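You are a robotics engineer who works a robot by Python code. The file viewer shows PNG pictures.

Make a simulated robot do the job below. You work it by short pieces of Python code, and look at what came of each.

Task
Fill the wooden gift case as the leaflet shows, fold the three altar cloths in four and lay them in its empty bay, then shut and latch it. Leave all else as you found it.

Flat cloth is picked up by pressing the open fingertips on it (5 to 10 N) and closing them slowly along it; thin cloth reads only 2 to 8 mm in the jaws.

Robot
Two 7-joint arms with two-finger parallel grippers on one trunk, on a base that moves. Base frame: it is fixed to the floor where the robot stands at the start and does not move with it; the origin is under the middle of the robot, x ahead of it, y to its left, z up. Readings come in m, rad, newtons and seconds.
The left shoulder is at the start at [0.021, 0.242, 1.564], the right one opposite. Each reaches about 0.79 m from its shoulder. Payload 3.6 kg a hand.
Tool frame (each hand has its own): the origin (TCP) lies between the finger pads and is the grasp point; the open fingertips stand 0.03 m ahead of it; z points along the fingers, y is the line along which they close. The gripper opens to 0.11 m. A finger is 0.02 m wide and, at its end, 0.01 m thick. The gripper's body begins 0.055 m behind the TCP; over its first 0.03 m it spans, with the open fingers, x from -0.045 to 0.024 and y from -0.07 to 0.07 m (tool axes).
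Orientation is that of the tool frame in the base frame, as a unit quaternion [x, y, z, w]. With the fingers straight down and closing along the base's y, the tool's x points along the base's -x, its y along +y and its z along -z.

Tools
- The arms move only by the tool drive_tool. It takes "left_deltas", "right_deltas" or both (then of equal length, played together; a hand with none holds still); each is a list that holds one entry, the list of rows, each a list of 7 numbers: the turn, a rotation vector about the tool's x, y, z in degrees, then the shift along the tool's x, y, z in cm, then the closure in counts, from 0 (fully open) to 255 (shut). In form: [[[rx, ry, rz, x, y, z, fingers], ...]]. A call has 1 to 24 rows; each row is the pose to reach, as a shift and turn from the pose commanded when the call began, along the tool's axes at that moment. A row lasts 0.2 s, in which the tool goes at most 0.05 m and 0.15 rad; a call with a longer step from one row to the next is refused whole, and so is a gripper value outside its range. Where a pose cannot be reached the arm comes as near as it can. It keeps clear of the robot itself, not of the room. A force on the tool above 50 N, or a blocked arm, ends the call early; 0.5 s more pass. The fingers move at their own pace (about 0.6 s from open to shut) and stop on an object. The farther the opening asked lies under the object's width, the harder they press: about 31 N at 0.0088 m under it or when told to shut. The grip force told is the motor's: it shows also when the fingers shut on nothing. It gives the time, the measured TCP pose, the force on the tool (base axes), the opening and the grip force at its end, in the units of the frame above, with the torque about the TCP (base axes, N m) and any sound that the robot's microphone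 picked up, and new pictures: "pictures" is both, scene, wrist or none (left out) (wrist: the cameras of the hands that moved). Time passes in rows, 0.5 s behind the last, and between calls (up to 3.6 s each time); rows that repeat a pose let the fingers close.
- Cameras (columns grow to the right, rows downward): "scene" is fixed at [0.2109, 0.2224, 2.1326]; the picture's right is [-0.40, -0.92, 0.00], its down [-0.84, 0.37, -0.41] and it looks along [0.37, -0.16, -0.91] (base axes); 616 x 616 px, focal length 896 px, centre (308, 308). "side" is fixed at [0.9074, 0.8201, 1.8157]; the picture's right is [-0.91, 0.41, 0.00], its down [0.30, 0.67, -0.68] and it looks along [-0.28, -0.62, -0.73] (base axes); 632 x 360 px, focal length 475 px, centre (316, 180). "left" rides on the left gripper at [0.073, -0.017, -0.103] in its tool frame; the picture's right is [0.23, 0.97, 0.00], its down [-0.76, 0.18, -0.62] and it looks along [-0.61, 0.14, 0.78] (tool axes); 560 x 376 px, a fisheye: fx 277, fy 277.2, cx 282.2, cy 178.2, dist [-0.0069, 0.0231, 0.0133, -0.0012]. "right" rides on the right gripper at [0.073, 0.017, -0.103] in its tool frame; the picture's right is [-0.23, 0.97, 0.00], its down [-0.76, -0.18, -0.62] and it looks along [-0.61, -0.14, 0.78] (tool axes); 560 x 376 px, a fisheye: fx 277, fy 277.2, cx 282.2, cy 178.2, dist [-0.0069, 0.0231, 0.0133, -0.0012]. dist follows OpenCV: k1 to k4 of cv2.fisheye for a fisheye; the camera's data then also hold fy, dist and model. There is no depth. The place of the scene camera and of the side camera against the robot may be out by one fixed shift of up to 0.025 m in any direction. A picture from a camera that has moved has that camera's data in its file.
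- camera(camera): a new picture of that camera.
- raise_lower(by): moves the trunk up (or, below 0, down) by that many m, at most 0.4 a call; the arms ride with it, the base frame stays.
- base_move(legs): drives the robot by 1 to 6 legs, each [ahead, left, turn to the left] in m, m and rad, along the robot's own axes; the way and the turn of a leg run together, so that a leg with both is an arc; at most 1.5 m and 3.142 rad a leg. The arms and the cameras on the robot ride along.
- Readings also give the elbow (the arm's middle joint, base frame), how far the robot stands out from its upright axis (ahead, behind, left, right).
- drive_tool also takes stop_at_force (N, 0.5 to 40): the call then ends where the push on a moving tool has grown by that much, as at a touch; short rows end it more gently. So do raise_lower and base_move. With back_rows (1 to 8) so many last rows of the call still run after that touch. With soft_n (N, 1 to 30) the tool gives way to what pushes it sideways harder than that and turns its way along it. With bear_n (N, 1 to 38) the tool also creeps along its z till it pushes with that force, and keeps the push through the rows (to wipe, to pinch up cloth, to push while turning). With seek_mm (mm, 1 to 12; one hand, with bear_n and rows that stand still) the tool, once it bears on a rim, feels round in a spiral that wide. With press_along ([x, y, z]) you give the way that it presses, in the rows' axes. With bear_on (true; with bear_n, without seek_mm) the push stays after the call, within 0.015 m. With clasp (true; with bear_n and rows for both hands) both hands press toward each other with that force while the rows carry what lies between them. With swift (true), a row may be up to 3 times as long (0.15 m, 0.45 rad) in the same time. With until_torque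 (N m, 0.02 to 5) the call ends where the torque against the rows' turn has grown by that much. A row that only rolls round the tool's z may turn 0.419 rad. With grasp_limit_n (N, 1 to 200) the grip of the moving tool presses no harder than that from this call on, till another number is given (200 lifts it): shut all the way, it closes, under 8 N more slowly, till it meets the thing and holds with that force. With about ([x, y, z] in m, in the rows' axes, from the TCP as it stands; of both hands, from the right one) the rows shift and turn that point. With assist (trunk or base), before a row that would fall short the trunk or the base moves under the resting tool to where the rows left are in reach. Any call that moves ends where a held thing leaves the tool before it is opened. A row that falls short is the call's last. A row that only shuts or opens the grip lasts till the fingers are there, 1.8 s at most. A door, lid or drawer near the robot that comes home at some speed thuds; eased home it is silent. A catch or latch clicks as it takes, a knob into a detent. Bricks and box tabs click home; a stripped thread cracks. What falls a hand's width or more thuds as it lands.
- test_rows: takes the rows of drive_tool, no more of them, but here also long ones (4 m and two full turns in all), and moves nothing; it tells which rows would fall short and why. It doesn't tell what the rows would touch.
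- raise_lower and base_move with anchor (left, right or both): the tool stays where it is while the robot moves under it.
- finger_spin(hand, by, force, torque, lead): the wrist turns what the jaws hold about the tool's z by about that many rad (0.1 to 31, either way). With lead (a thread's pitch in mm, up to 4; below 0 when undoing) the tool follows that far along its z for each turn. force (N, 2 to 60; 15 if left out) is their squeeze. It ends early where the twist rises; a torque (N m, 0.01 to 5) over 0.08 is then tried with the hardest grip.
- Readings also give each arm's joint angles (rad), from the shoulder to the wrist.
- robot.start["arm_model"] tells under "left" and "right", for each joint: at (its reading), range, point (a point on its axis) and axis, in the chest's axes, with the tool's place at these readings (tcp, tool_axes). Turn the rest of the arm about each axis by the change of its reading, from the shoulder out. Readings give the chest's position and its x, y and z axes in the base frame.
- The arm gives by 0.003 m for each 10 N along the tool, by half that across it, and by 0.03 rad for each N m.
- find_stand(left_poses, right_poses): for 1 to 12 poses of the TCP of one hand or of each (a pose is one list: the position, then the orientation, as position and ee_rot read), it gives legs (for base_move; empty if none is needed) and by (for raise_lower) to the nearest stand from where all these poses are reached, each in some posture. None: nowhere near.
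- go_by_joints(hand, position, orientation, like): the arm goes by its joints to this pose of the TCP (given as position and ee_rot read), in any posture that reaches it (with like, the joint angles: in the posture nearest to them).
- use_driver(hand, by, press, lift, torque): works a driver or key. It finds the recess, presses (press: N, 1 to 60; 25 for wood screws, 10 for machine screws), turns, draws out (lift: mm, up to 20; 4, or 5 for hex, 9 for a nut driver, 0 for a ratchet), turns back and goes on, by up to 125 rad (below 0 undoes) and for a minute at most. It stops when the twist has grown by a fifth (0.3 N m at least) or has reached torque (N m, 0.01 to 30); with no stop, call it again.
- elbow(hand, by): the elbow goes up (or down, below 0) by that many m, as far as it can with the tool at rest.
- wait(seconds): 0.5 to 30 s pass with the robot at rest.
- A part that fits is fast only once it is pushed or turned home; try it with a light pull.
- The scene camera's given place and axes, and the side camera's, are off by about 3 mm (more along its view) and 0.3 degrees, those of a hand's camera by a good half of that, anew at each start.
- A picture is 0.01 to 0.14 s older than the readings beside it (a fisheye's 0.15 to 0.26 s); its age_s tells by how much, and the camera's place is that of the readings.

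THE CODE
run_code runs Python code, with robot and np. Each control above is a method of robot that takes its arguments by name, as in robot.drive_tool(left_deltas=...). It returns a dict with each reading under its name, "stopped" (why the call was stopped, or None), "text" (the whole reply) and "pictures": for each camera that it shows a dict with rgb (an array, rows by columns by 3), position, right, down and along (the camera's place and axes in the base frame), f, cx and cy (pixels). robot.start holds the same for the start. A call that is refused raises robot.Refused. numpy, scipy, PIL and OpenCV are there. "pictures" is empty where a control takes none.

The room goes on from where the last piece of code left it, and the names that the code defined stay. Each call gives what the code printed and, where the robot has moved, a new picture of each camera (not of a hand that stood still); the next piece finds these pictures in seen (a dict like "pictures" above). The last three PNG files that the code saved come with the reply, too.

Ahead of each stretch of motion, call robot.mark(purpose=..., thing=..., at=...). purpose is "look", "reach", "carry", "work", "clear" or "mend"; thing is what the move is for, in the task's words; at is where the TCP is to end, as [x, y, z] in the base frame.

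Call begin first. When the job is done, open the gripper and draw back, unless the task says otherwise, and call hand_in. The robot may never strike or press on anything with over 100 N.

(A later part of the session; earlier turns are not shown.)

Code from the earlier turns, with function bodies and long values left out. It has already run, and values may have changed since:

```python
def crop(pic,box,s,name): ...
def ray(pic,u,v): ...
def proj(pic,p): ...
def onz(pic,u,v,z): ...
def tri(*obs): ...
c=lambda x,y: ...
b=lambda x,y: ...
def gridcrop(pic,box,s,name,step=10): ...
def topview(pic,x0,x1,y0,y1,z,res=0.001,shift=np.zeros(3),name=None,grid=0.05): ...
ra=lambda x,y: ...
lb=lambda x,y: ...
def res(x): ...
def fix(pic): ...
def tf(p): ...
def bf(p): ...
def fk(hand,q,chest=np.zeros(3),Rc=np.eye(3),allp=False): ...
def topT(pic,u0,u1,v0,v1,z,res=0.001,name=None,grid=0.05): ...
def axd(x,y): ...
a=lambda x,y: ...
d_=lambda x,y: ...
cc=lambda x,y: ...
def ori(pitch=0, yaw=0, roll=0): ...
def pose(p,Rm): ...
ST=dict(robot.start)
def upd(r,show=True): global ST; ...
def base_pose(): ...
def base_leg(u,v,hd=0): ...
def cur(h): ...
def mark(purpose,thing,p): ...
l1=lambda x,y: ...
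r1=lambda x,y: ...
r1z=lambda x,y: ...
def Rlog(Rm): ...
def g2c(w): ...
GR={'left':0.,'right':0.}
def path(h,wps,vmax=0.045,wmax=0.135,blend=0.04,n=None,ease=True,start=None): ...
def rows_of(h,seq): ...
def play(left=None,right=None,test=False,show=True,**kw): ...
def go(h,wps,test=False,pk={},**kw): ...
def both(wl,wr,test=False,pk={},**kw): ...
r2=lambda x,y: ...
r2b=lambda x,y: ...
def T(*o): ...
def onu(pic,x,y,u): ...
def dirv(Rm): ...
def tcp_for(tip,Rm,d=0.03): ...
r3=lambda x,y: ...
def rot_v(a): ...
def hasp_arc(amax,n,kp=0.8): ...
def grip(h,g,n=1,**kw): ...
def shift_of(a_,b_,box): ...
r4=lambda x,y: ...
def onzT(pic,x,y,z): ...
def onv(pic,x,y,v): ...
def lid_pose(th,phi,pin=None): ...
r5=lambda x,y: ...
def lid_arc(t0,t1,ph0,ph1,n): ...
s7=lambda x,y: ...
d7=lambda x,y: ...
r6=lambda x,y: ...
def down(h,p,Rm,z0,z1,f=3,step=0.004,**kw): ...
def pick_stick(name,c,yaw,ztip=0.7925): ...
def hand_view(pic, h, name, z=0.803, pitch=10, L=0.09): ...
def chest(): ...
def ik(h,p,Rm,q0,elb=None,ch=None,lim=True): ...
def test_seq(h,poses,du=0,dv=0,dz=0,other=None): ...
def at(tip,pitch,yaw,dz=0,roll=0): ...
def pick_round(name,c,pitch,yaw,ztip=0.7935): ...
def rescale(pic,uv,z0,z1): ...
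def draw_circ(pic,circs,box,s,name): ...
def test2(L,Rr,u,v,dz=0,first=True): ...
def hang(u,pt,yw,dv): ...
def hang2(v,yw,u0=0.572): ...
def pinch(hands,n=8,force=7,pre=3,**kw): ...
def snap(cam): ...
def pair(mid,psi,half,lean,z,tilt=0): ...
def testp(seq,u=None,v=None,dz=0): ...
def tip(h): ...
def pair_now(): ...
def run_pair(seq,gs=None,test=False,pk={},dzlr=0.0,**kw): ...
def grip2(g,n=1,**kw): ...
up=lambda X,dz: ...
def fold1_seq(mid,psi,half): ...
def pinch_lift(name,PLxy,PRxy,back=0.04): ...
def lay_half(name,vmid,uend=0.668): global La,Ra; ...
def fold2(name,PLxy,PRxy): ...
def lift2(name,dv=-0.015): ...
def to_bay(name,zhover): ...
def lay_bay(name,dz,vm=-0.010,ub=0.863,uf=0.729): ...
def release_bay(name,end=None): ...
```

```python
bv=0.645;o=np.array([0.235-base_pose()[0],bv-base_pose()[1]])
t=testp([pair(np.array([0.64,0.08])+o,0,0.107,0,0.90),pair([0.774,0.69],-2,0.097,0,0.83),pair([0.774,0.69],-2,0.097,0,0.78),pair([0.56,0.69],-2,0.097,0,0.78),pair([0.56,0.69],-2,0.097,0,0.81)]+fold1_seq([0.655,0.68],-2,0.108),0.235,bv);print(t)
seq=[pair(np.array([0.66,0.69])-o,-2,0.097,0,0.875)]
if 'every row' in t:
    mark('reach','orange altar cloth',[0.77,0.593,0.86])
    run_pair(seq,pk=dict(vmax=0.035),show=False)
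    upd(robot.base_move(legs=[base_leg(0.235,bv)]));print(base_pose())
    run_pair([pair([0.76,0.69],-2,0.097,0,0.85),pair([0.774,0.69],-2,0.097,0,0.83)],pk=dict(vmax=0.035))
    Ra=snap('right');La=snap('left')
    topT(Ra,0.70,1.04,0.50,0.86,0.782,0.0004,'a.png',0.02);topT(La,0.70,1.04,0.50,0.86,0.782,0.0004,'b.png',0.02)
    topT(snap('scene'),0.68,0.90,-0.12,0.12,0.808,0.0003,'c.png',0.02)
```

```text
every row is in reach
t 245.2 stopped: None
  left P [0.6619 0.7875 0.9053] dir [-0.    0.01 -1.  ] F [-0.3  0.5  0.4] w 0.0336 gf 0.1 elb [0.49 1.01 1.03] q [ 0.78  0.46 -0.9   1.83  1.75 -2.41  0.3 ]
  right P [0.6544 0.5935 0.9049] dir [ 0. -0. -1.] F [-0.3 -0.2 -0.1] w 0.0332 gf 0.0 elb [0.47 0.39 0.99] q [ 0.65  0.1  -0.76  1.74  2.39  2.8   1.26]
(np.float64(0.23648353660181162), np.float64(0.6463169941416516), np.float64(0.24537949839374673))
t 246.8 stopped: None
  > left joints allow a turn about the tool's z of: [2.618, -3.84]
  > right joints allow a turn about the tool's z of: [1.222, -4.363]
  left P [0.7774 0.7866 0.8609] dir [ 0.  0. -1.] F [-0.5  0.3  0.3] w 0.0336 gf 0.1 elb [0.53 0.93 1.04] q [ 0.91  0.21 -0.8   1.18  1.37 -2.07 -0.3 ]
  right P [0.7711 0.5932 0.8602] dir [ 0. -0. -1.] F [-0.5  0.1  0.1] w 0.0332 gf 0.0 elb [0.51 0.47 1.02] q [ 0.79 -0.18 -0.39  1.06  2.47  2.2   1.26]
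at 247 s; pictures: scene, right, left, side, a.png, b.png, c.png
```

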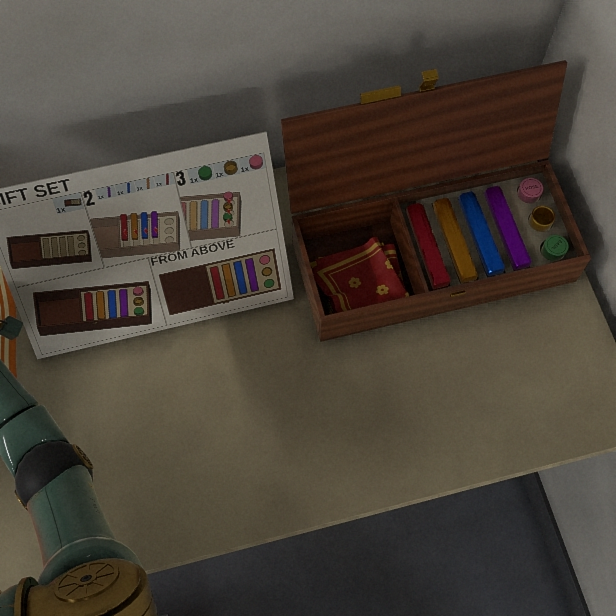

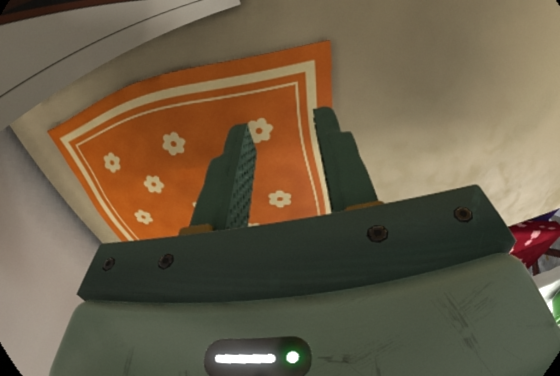

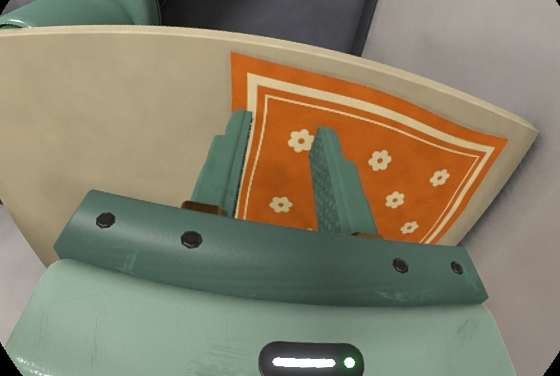

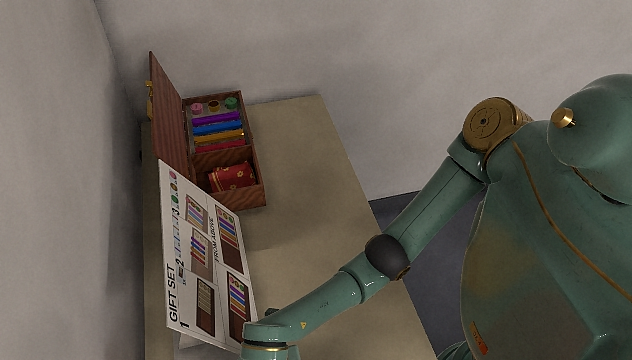

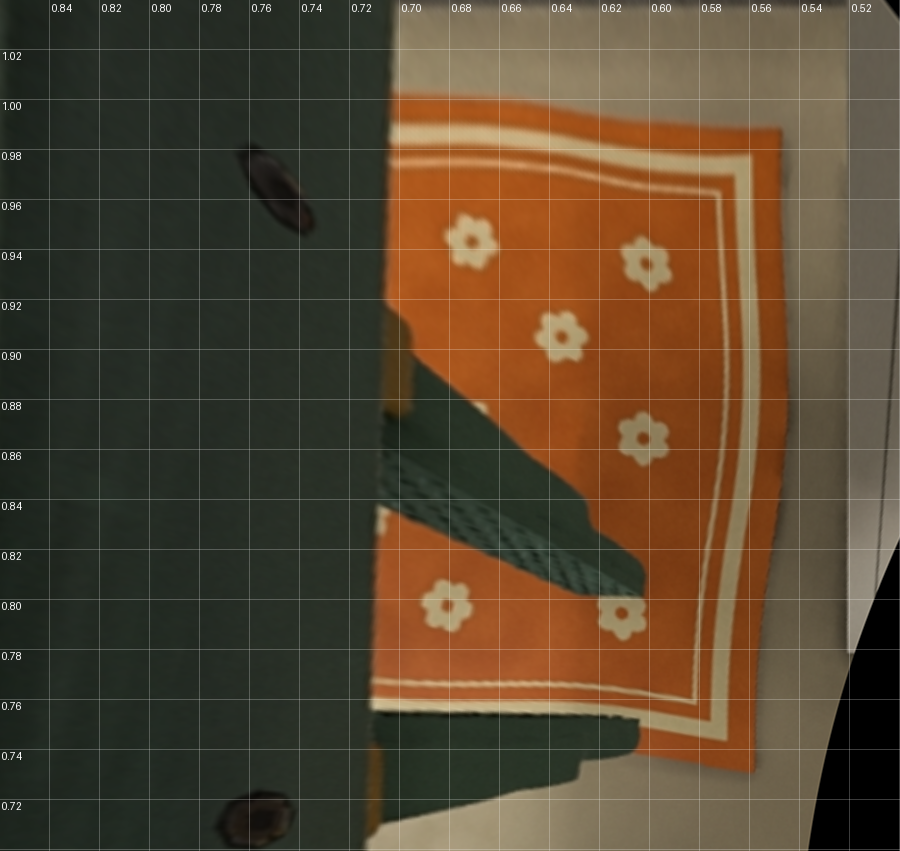

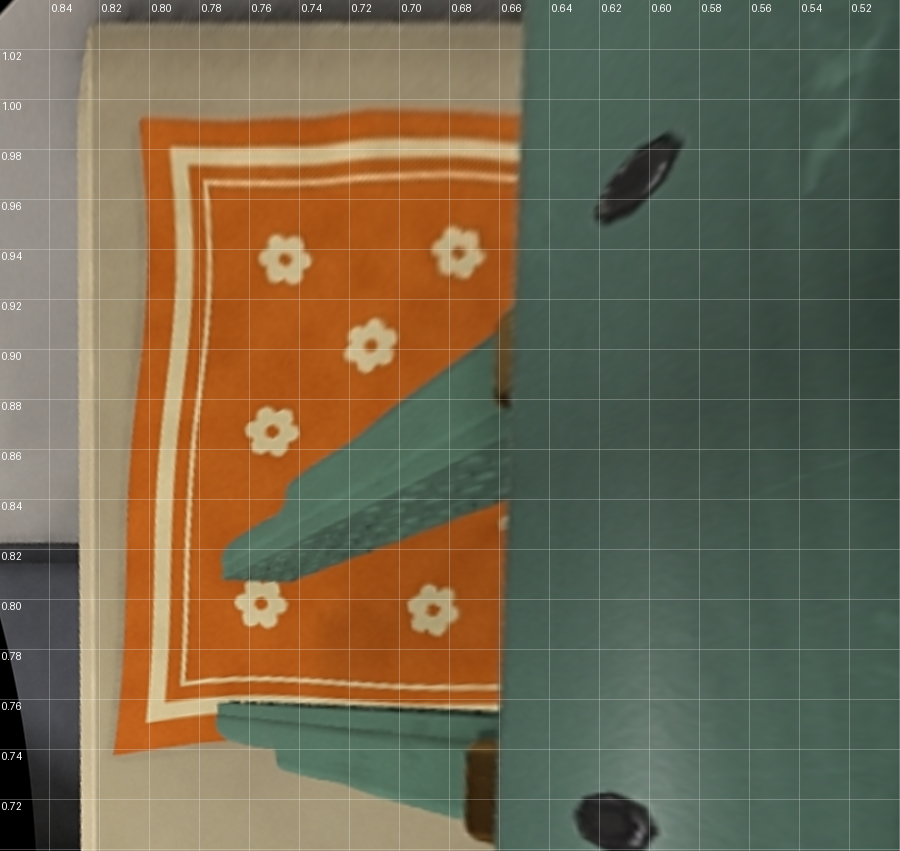

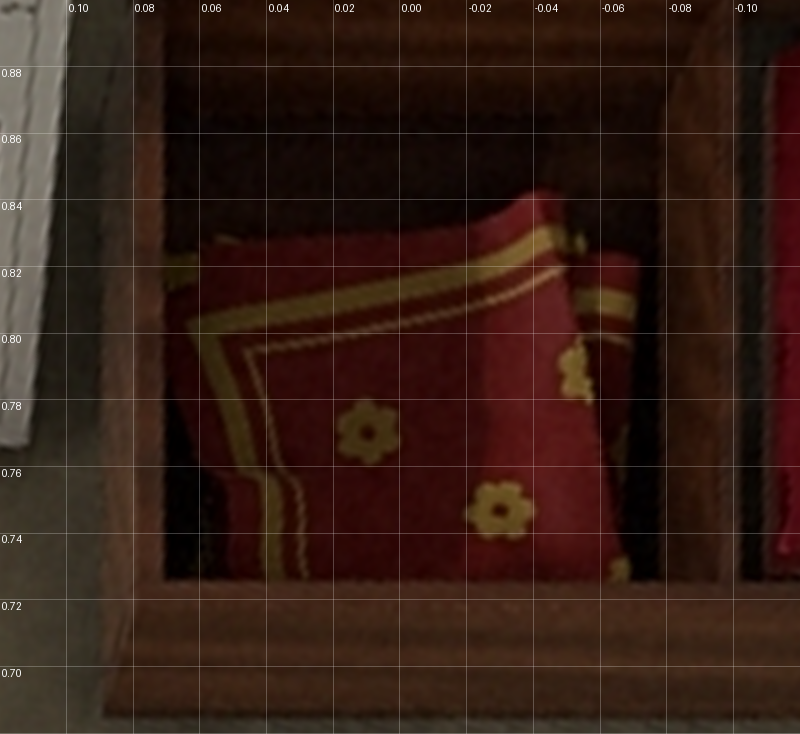

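```python
Sn=snap('scene');Ra=snap('right');La=snap('left')
topT(Sn,0.4,1.05,0.45,0.87,0.781,0.001,'a.png',0.05)
from PIL import Image
Image.fromarray(np.hstack([La['rgb'],Ra['rgb']])).save('b.png')
Image.fromarray(Sn['rgb']).save('c.png')
print(pair_now(),tip('left'),tip('right'))
```

```text
(array([0.7743, 0.6898, 0.8306]), np.float64(-1.8353770024629295), np.float64(0.09684459181037917), np.float64(0.0006996999309841767)) [0.7774 0.7866 0.8309] [0.7712 0.593  0.8302]
at 247 s; pictures: a.png, b.png, c.png
```

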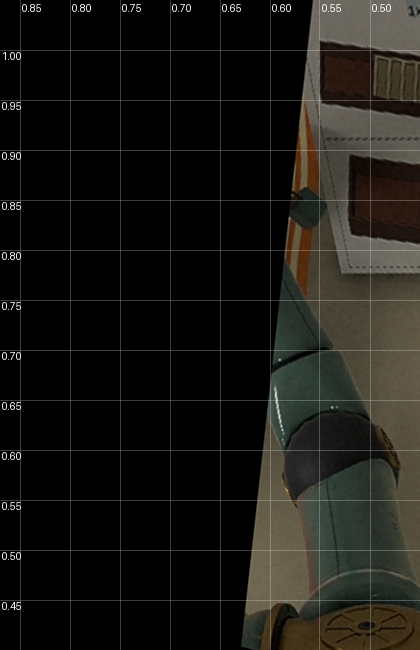

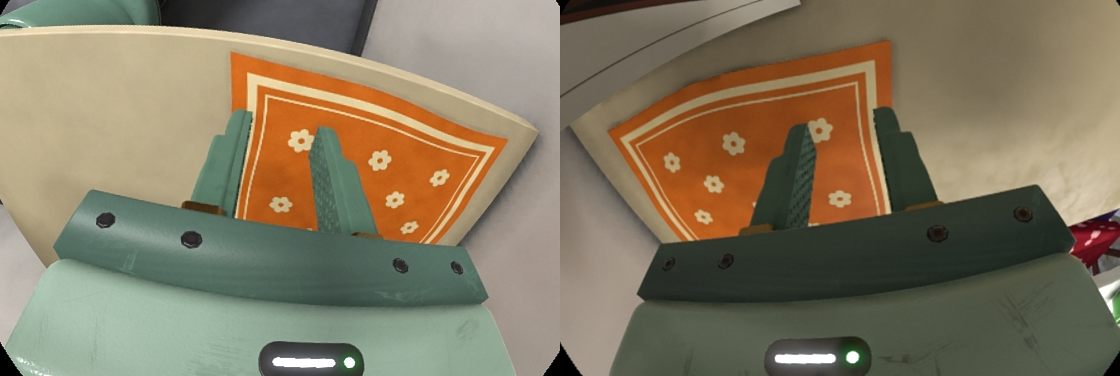

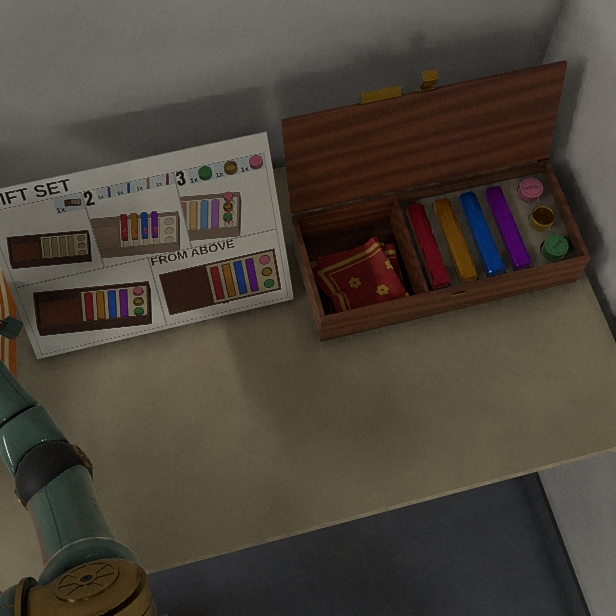

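```python
name='orange altar cloth'
s0=pair([0.774,0.69],-2,0.097,0,0.7875)
mark('reach',name,s0[1][0])
run_pair([s0],pk=dict(vmax=0.02),dzlr=-0.002)
pl,Rl=cur('left');pr,Rr=cur('right')
w=np.r_[0,0,0,0.4,0.8,np.ones(15),0.7,0.3];f=np.cumsum(w)/w.sum()
D=np.array([-0.205,-0.012,0])
sl_=[(pl+D*x,Rl,GR['left']) for x in f];sr_=[(pr+D*x,Rr,GR['right']) for x in f]
r=play(sl_,sr_,test=True)
if 'every row' in r['text']:
    mark('work',name,sr_[-1][0])
    play(sl_,sr_,bear_n=5)
    print(tip('left'),tip('right'))
    Ra=snap('right');La=snap('left')
    Image.fromarray(np.hstack([La['rgb'],Ra['rgb']])).save('b.png')
```

```text
t 248.0 stopped: None
  > left joints allow a turn about the tool's z of: [2.618, -3.84]
  > right joints allow a turn about the tool's z of: [1.047, -4.538]
  left P [0.7767 0.7868 0.8158] dir [ 0.  0. -1.] F [-0.5 -0.1  0. ] w 0.0336 gf 0.0 elb [0.52 0.92 1.03] q [ 0.88  0.18 -0.83  1.04  1.25 -1.88 -0.44]
  right P [0.7701 0.5932 0.8188] dir [-0.    0.01 -1.  ] F [-0.7  0.3 -0.4] w 0.0332 gf 0.0 elb [0.5  0.49 1.02] q [ 0.76 -0.23 -0.3   0.94  2.49  2.    1.32]
every row is in reach
t 252.8 stopped: None
  > left joints allow a turn about the tool's z of: [3.142, -3.316]
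  > right joints allow a turn about the tool's z of: [0.175, -4.887]
  left P [0.5733 0.7743 0.811 ] dir [ 0. -0. -1.] F [1.1 0.1 6.7] w 0.0336 gf 0.0 elb [0.41 1.01 0.98] q [ 0.46  0.47 -0.95  1.94  1.32 -2.16  0.16]
  right P [0.5659 0.5819 0.813 ] dir [ 0.  0. -1.] F [ 0.8 -0.1  6. ] w 0.0332 gf 0.1 elb [0.33 0.43 0.93] q [ 0.14 -0.02 -0.57  1.88  2.19  2.48  1.22]
[0.5733 0.7742 0.781 ] [0.5659 0.582  0.783 ]
at 253 s; pictures: scene, right, left, side, b.png
```

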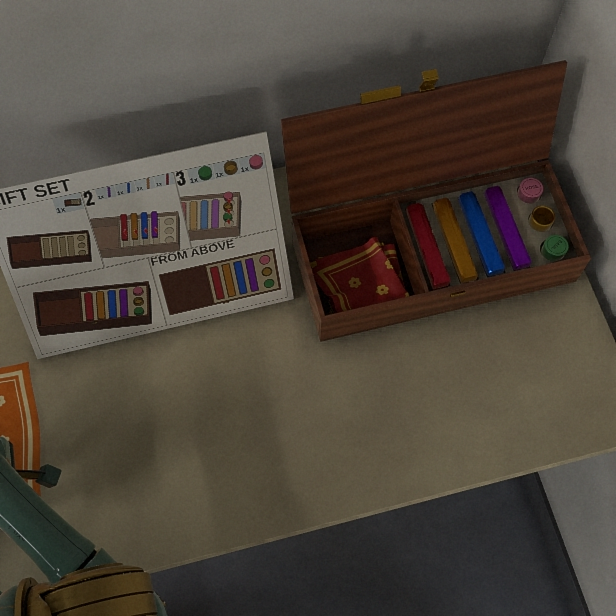

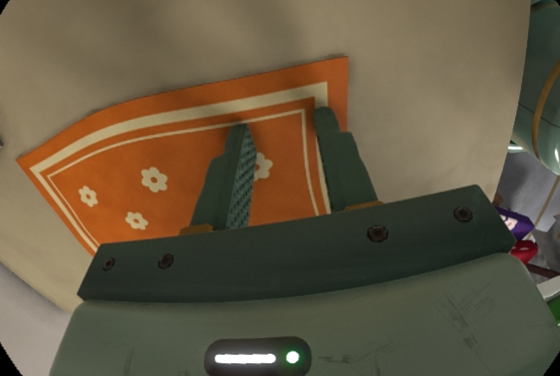

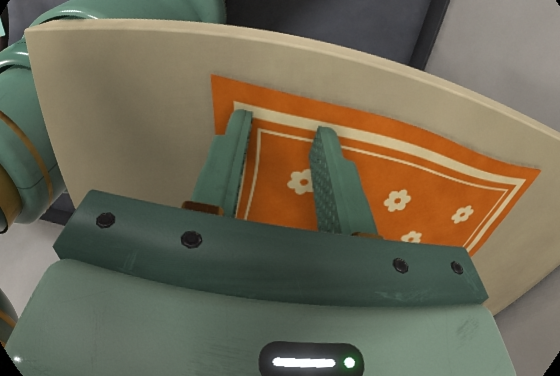

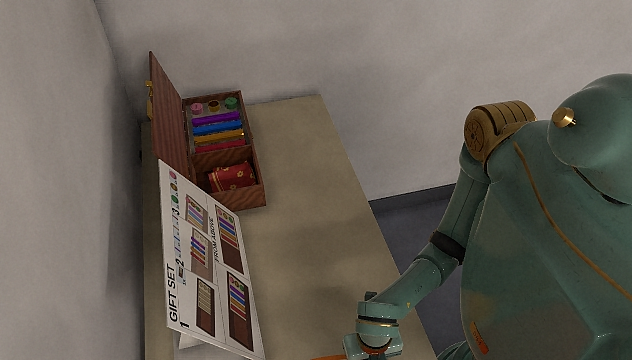

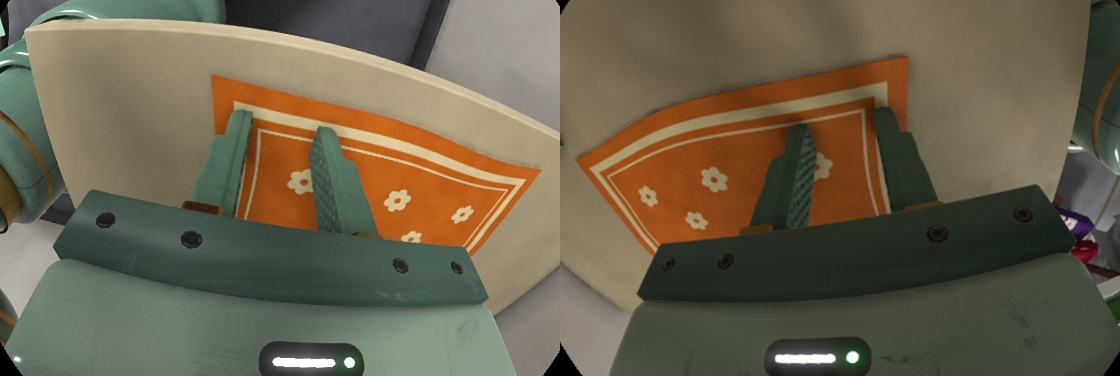

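```python
for nm,p,xy in [('nearL',La,(211,74)),('farL',La,(540,170)),('nearR',Ra,(347,56)),('farR',Ra,(16,159))]:
    print(nm,onzT(p,*xy,0.781))
topT(Ra,0.50,0.82,0.50,0.66,0.781,0.0004,'a.png',0.02);topT(La,0.50,0.82,0.70,0.86,0.781,0.0004,'b.png',0.02)
```

```text
nearL [0.5322 0.8012 0.781 ]
farL [0.7864 0.7929 0.781 ]
nearR [0.5249 0.5475 0.781 ]
farR [0.781  0.5362 0.781 ]
at 253 s; pictures: a.png, b.png
```

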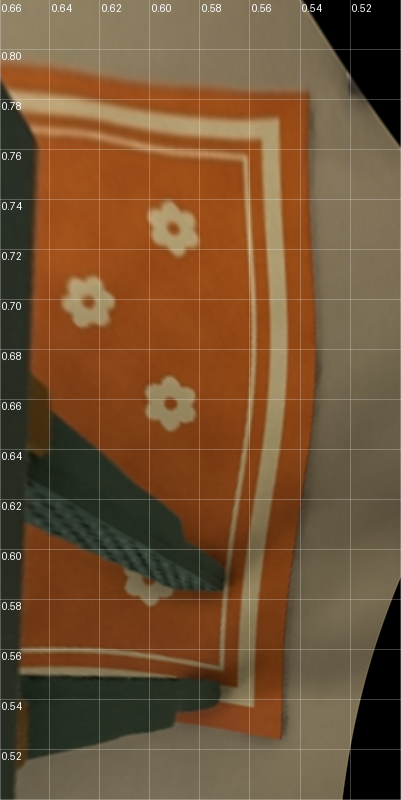

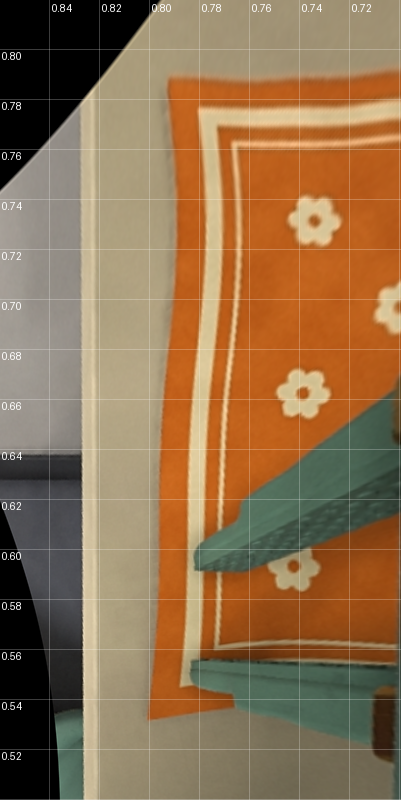

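```python
PLxy=(0.660,0.7715);PRxy=(0.654,0.555)
d=np.array(PLxy)-np.array(PRxy);psi=np.degrees(np.arctan2(-d[0],d[1]))
L_=at([*PLxy,0.7865],0,psi-90);R_=at([*PRxy,0.7885],0,psi+90)
mark('reach',name,R_[0])
run_pair([(up(cur('left'),0.028),up(cur('right'),0.028)),(up(L_,0.022),up(R_,0.022)),(L_,R_)],pk=dict(vmax=0.022,blend=0.6),show=False)
print(tip('left'),tip('right'))
Ra=snap('right');La=snap('left')
topT(Ra,0.50,0.82,0.50,0.66,0.781,0.0004,'a.png',0.02);topT(La,0.50,0.82,0.70,0.86,0.781,0.0004,'b.png',0.02)
```

```text
[0.6586 0.7715 0.7844] [0.6528 0.5542 0.7865]
at 255 s; pictures: scene, right, left, side, a.png, b.png
```

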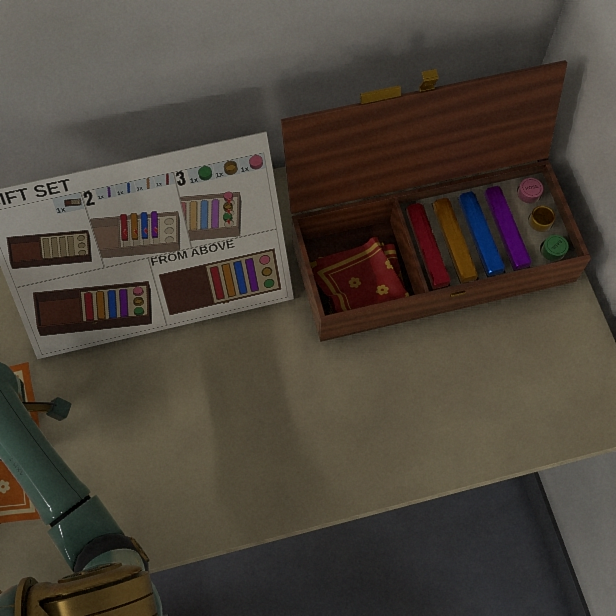

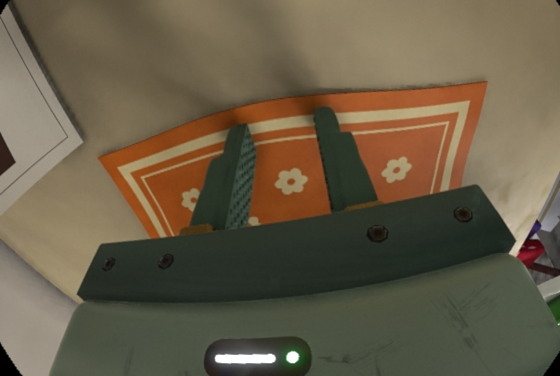

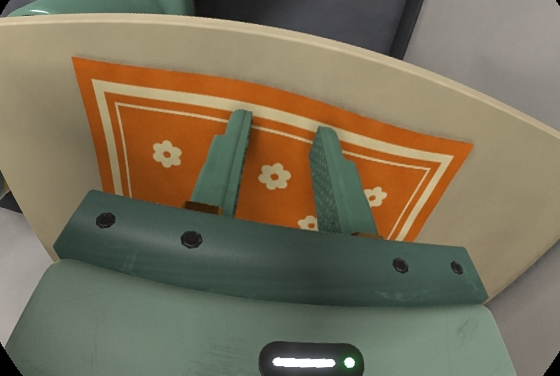

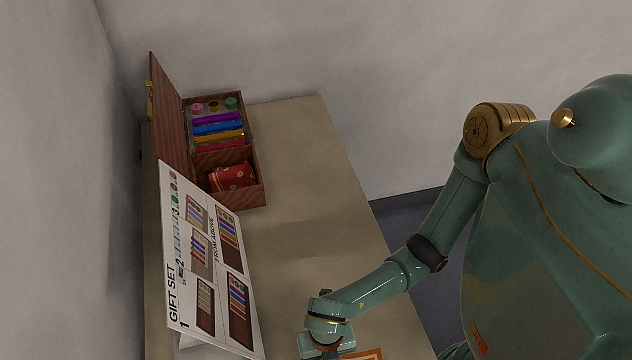

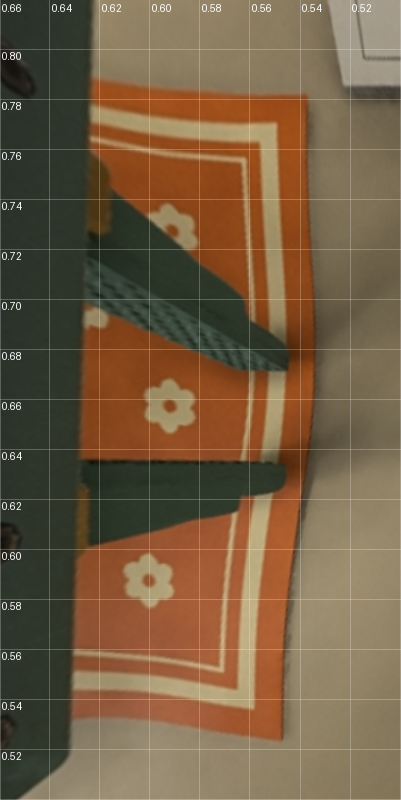

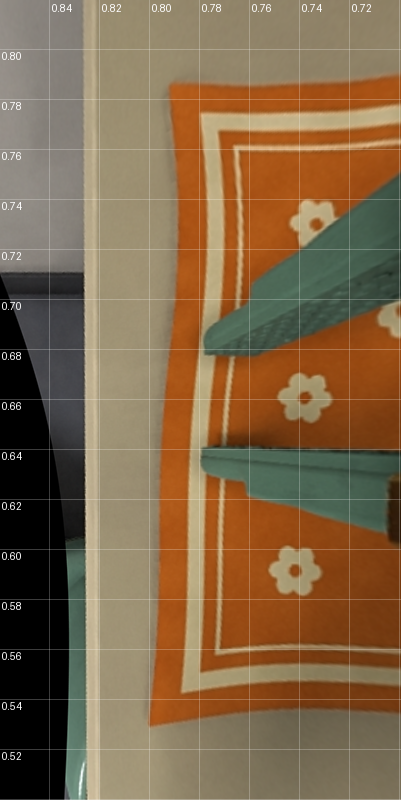

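```python
back=0.122
mark('work',name,R_[0]+[-back,0,0.12])
pinch(['left','right'],pre=2,n=7)
if min(ST['left_grip_width'],ST['right_grip_width'])>=0.0012 and min(ST['left_finger_force'],ST['right_finger_force'])>15:
    m,psi,half,dzlr=pair_now();print(m,psi,half,dzlr)
    seq=[pair(m,psi,half,0,0.825),pair(m+[-0.05,-0.006,0],psi/2,half,0,0.885),pair(m+[-back,-0.012,0],0,half,0,0.912)]
    r=run_pair(seq,test=True,pk=dict(vmax=0.02),dzlr=dzlr)
    if 'every row' in r['text']:
        run_pair(seq,pk=dict(vmax=0.02),dzlr=dzlr)
    Ra=snap('right');La=snap('left')
    Image.fromarray(np.hstack([La['rgb'],Ra['rgb']])).save('b.png')
```

```text
t 262.0 stopped: None
  > left joints allow a turn about the tool's z of: [2.967, -3.491]
  > right joints allow a turn about the tool's z of: [0.175, -4.538]
  left P [0.659  0.7709 0.8108] dir [-0.    0.01 -1.  ] F [-1.1  1.2  6.5] w 0.0024 gf 30.4 elb [0.46 0.98 0.99] q [ 0.62  0.35 -0.89  1.62  1.33 -2.1  -0.03]
  right P [0.6527 0.555  0.8132] dir [ 0.  0. -1.] F [-0.8  0.1  5.6] w 0.0024 gf 30.3 elb [0.39 0.44 0.95] q [ 0.34 -0.08 -0.39  1.62  2.27  2.38  1.11]
[0.6559 0.6631 0.782 ] -1.6469910452833547 0.10809786822456861 -0.002399819959187699
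every row is in reach
t 264.8 stopped: None
  > left joints allow a turn about the tool's z of: [4.014, -2.269]
  > right joints allow a turn about the tool's z of: [1.222, -4.712]
  left P [0.5337 0.7606 0.9388] dir [-0.   -0.01 -1.  ] F [-0.2 -3.   0. ] w 0.0024 gf 31.2 elb [0.49 1.04 1.05] q [ 0.86  0.56 -1.18  2.31  1.94 -2.47  0.88]
  right P [0.5343 0.543  0.9412] dir [-0.01  0.   -1.  ] F [-0.5  2.8 -0.5] w 0.0024 gf 31.0 elb [0.47 0.29 1.01] q [ 0.7   0.47 -1.02  2.3   2.71  2.88  1.67]
at 265 s; pictures: scene, right, left, side, b.png
```

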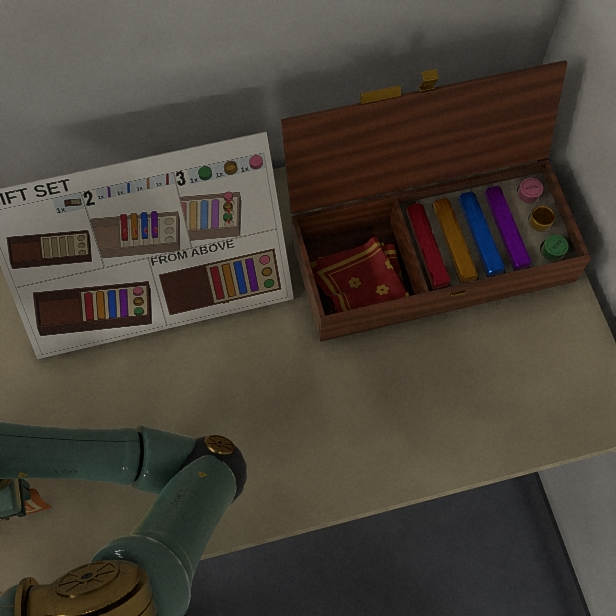

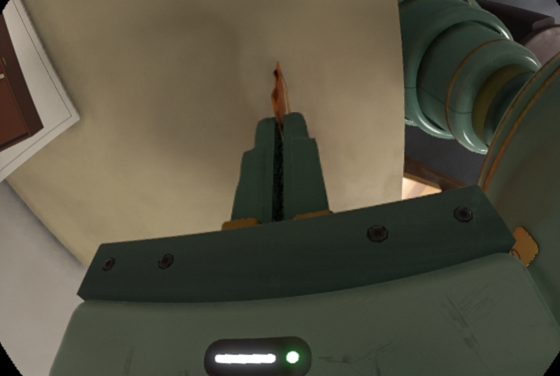

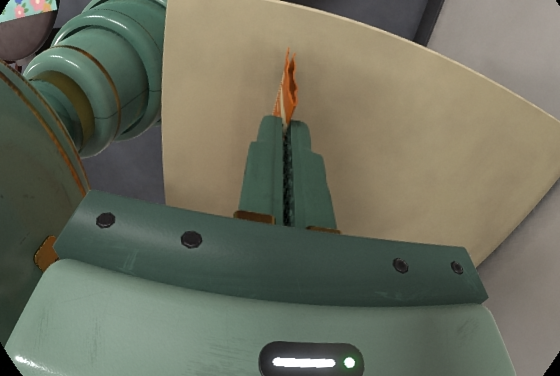

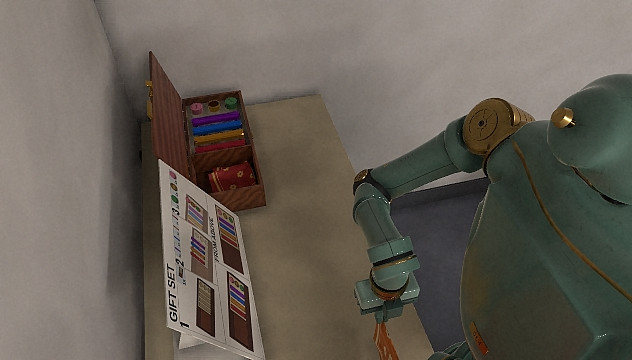

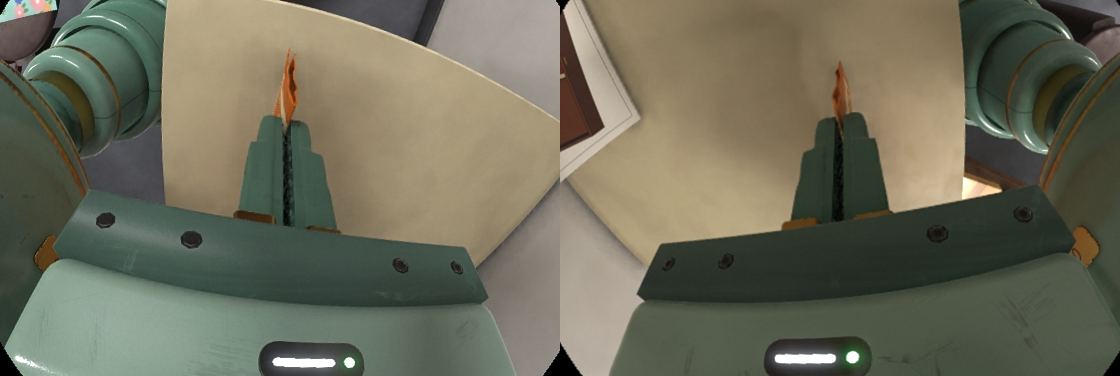

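```python
print(lay_half(name,0.65))
```

```text
t 269.6 stopped: None
  > left joints allow a turn about the tool's z of: [2.967, -3.142]
  > right joints allow a turn about the tool's z of: [2.269, -4.014]
  left P [0.6826 0.7585 0.8213] dir [-0.47  0.   -0.88] F [-0.3 -0.5  0.4] w 0.0024 gf 30.3 elb [0.53 0.91 1.04] q [ 0.9   0.13 -0.91  0.98  1.87 -2.41 -0.  ]
  right P [0.6826 0.5422 0.8245] dir [-0.47 -0.   -0.88] F [-0.7  1.  -0.4] w 0.0024 gf 31.2 elb [0.51 0.42 1.02] q [ 0.8   0.03 -0.63  0.99  2.68  2.66  1.  ]
t 270.2 stopped: None
  > left joints allow a turn about the tool's z of: [2.967, -3.142]
  > right joints allow a turn about the tool's z of: [2.269, -4.014]
  left P [0.6831 0.7585 0.8218] dir [-0.47  0.   -0.88] F [-0.3  0.5  0.3] w 0.0244 gf 0.1 elb [0.53 0.91 1.04] q [ 0.9   0.13 -0.91  0.98  1.87 -2.42 -0.  ]
  right P [0.682  0.5423 0.8247] dir [-0.47 -0.   -0.88] F [-0.6 -0.4 -0.5] w 0.0244 gf 0.1 elb [0.51 0.41 1.02] q [ 0.8   0.03 -0.63  0.99  2.68  2.67  1.  ]
t 274.2 stopped: None
  > left joints allow a turn about the tool's z of: [3.491, -1.222]
  > right joints allow a turn about the tool's z of: [1.396, -2.967]
  left P [0.5743 0.6506 0.8675] dir [ 0.19 -0.   -0.98] F [-0.4  0.2  0. ] w 0.0448 gf 0.0 elb [0.44 0.91 0.96] q [ 0.54  0.13 -1.09  1.92  1.25 -2.46  2.13]
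  right P [0.6726 0.6501 0.8677] dir [-0.19 -0.   -0.98] F [ 0.1 -0.1 -0.1] w 0.0436 gf 0.0 elb [0.5  0.46 1.01] q [ 0.76 -0.1  -0.75  1.27  2.63  2.56 -0.21]
True
at 274 s; pictures: scene, right, left, side, a.png, b.png
```

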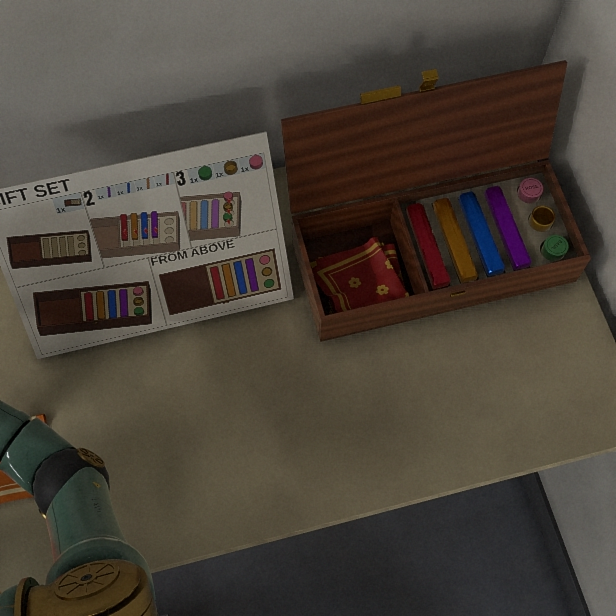

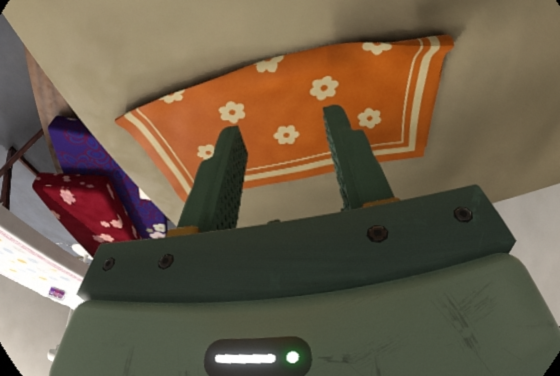

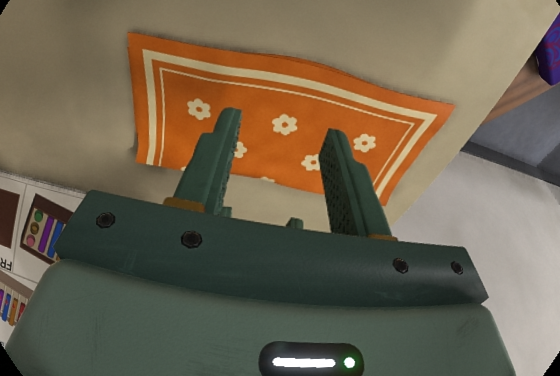

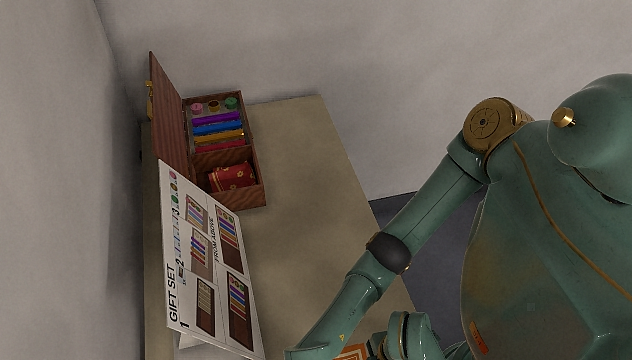

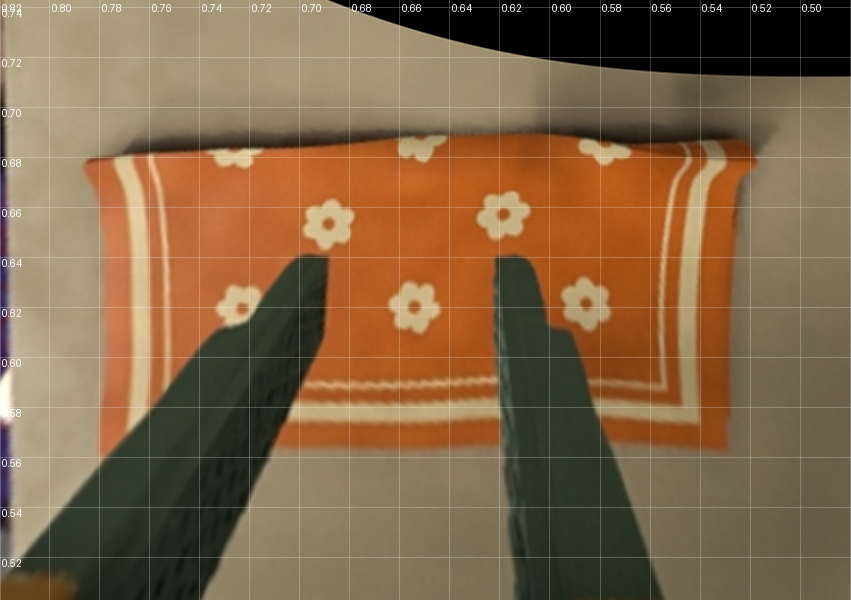

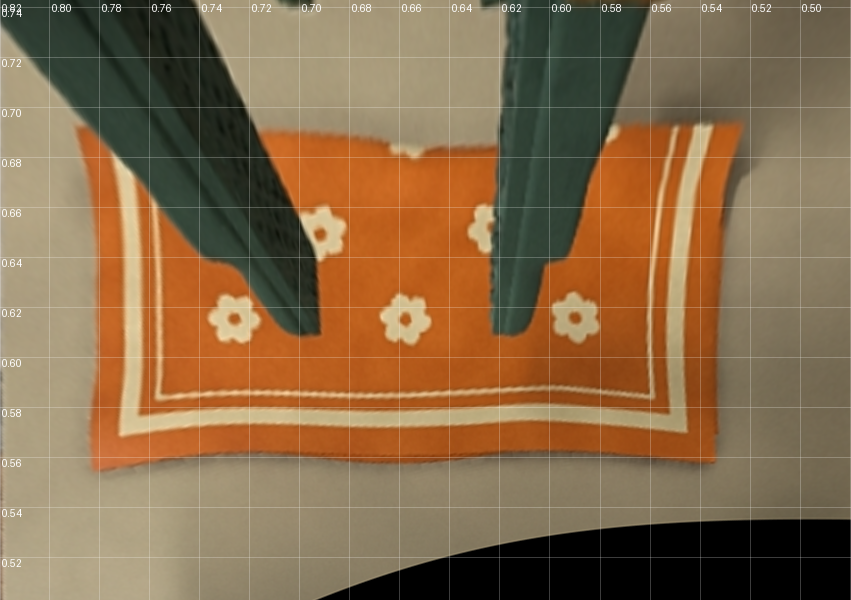

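```python
fold2(name,(0.580,0.6575),(0.6635,0.6535))
```

```text
t 283.0 stopped: None
  > left joints allow a turn about the tool's z of: [3.665, -1.222]
  > right joints allow a turn about the tool's z of: [0.349, -2.967]
  left P [0.5757 0.6568 0.8126] dir [ 0.18  0.   -0.98] F [-0.1  0.6  6.9] w 0.0032 gf 31.0 elb [0.43 0.92 0.96] q [ 0.52  0.18 -1.15  1.8   1.05 -2.15  1.93]
  right P [0.6673 0.6542 0.8147] dir [-0.17  0.   -0.99] F [ 0.4 -0.3  6.2] w 0.002 gf 31.1 elb [0.46 0.48 0.99] q [ 0.63 -0.2  -0.6   1.17  2.54  2.33 -0.2 ]
at 283 s; pictures: scene, right, left, side, a.png, b.png
```

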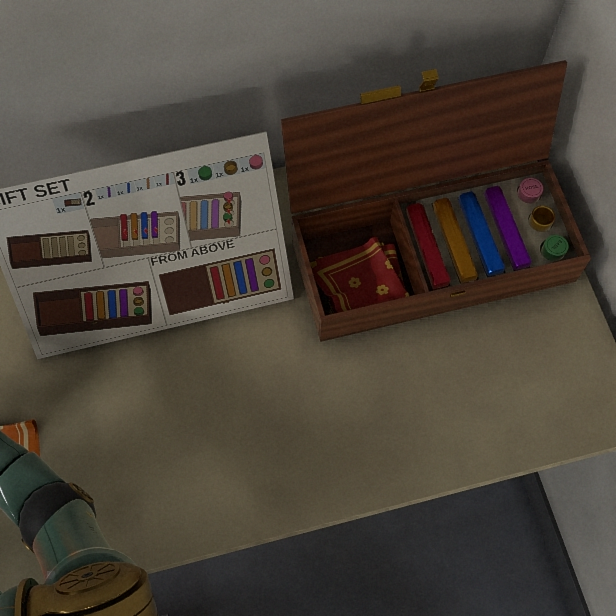

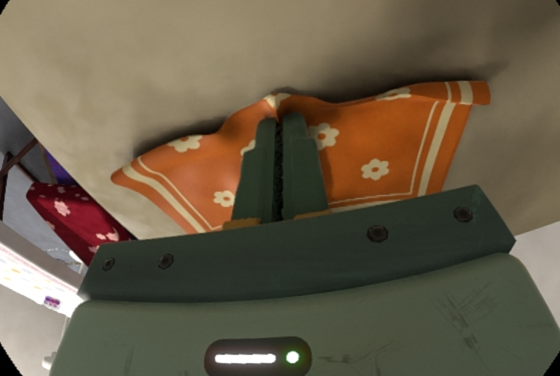

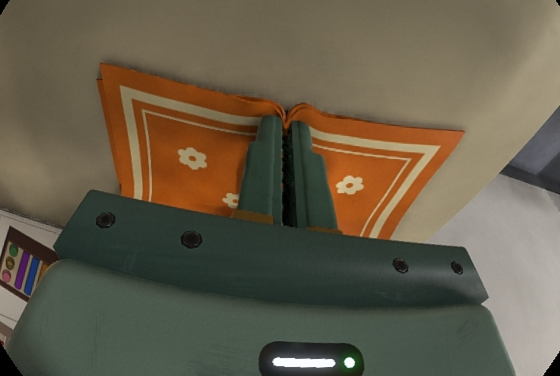

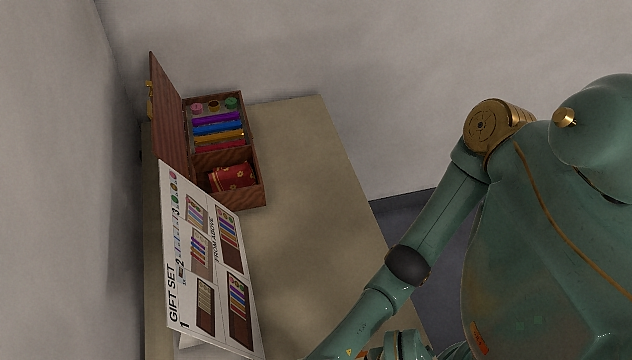

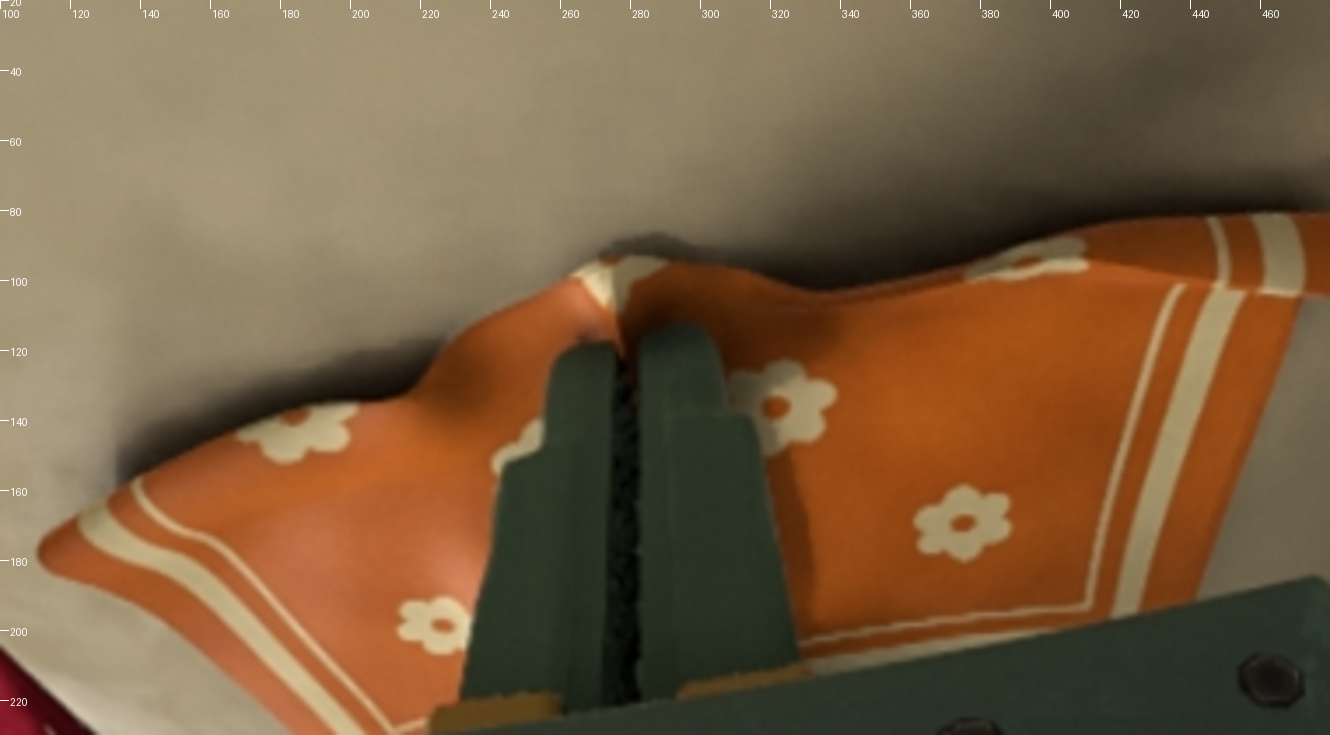

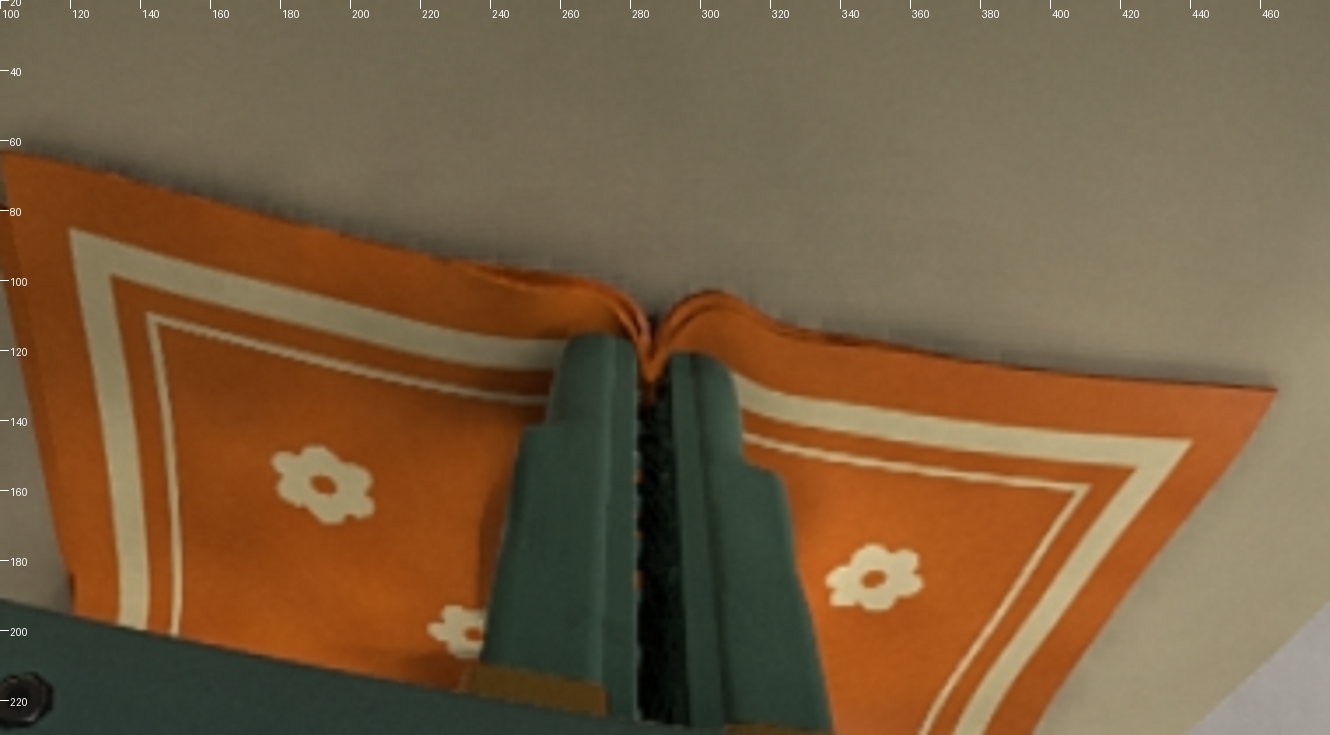

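```python
mark('work',name,[0.65,0.59,1.03])
lift2(name)
```

```text
[0.6216 0.6556 0.7841] 88.18429470912389 0.040649124573205096 -0.002062228906851149
every row is in reach
t 287.1 stopped: None
  > left joints allow a turn about the tool's z of: [3.84, -2.443]
  > right joints allow a turn about the tool's z of: [1.396, -4.538]
  left P [0.6407 0.6888 1.0247] dir [ 0.2  -0.17 -0.96] F [-0.2 -0.1 -0.1] w 0.0032 gf 31.6 elb [0.54 0.97 1.07] q [ 1.02  0.34 -1.    2.08  1.88 -2.44  0.7 ]
  right P [0.6418 0.5931 1.0275] dir [ 0.2   0.17 -0.96] F [-0.3  0.6 -0.5] w 0.002 gf 31.2 elb [0.52 0.35 1.03] q [ 0.86  0.26 -0.8   2.11  2.63  2.88  1.44]
at 288 s; pictures: scene, right, left, side, a.png, b.png
```

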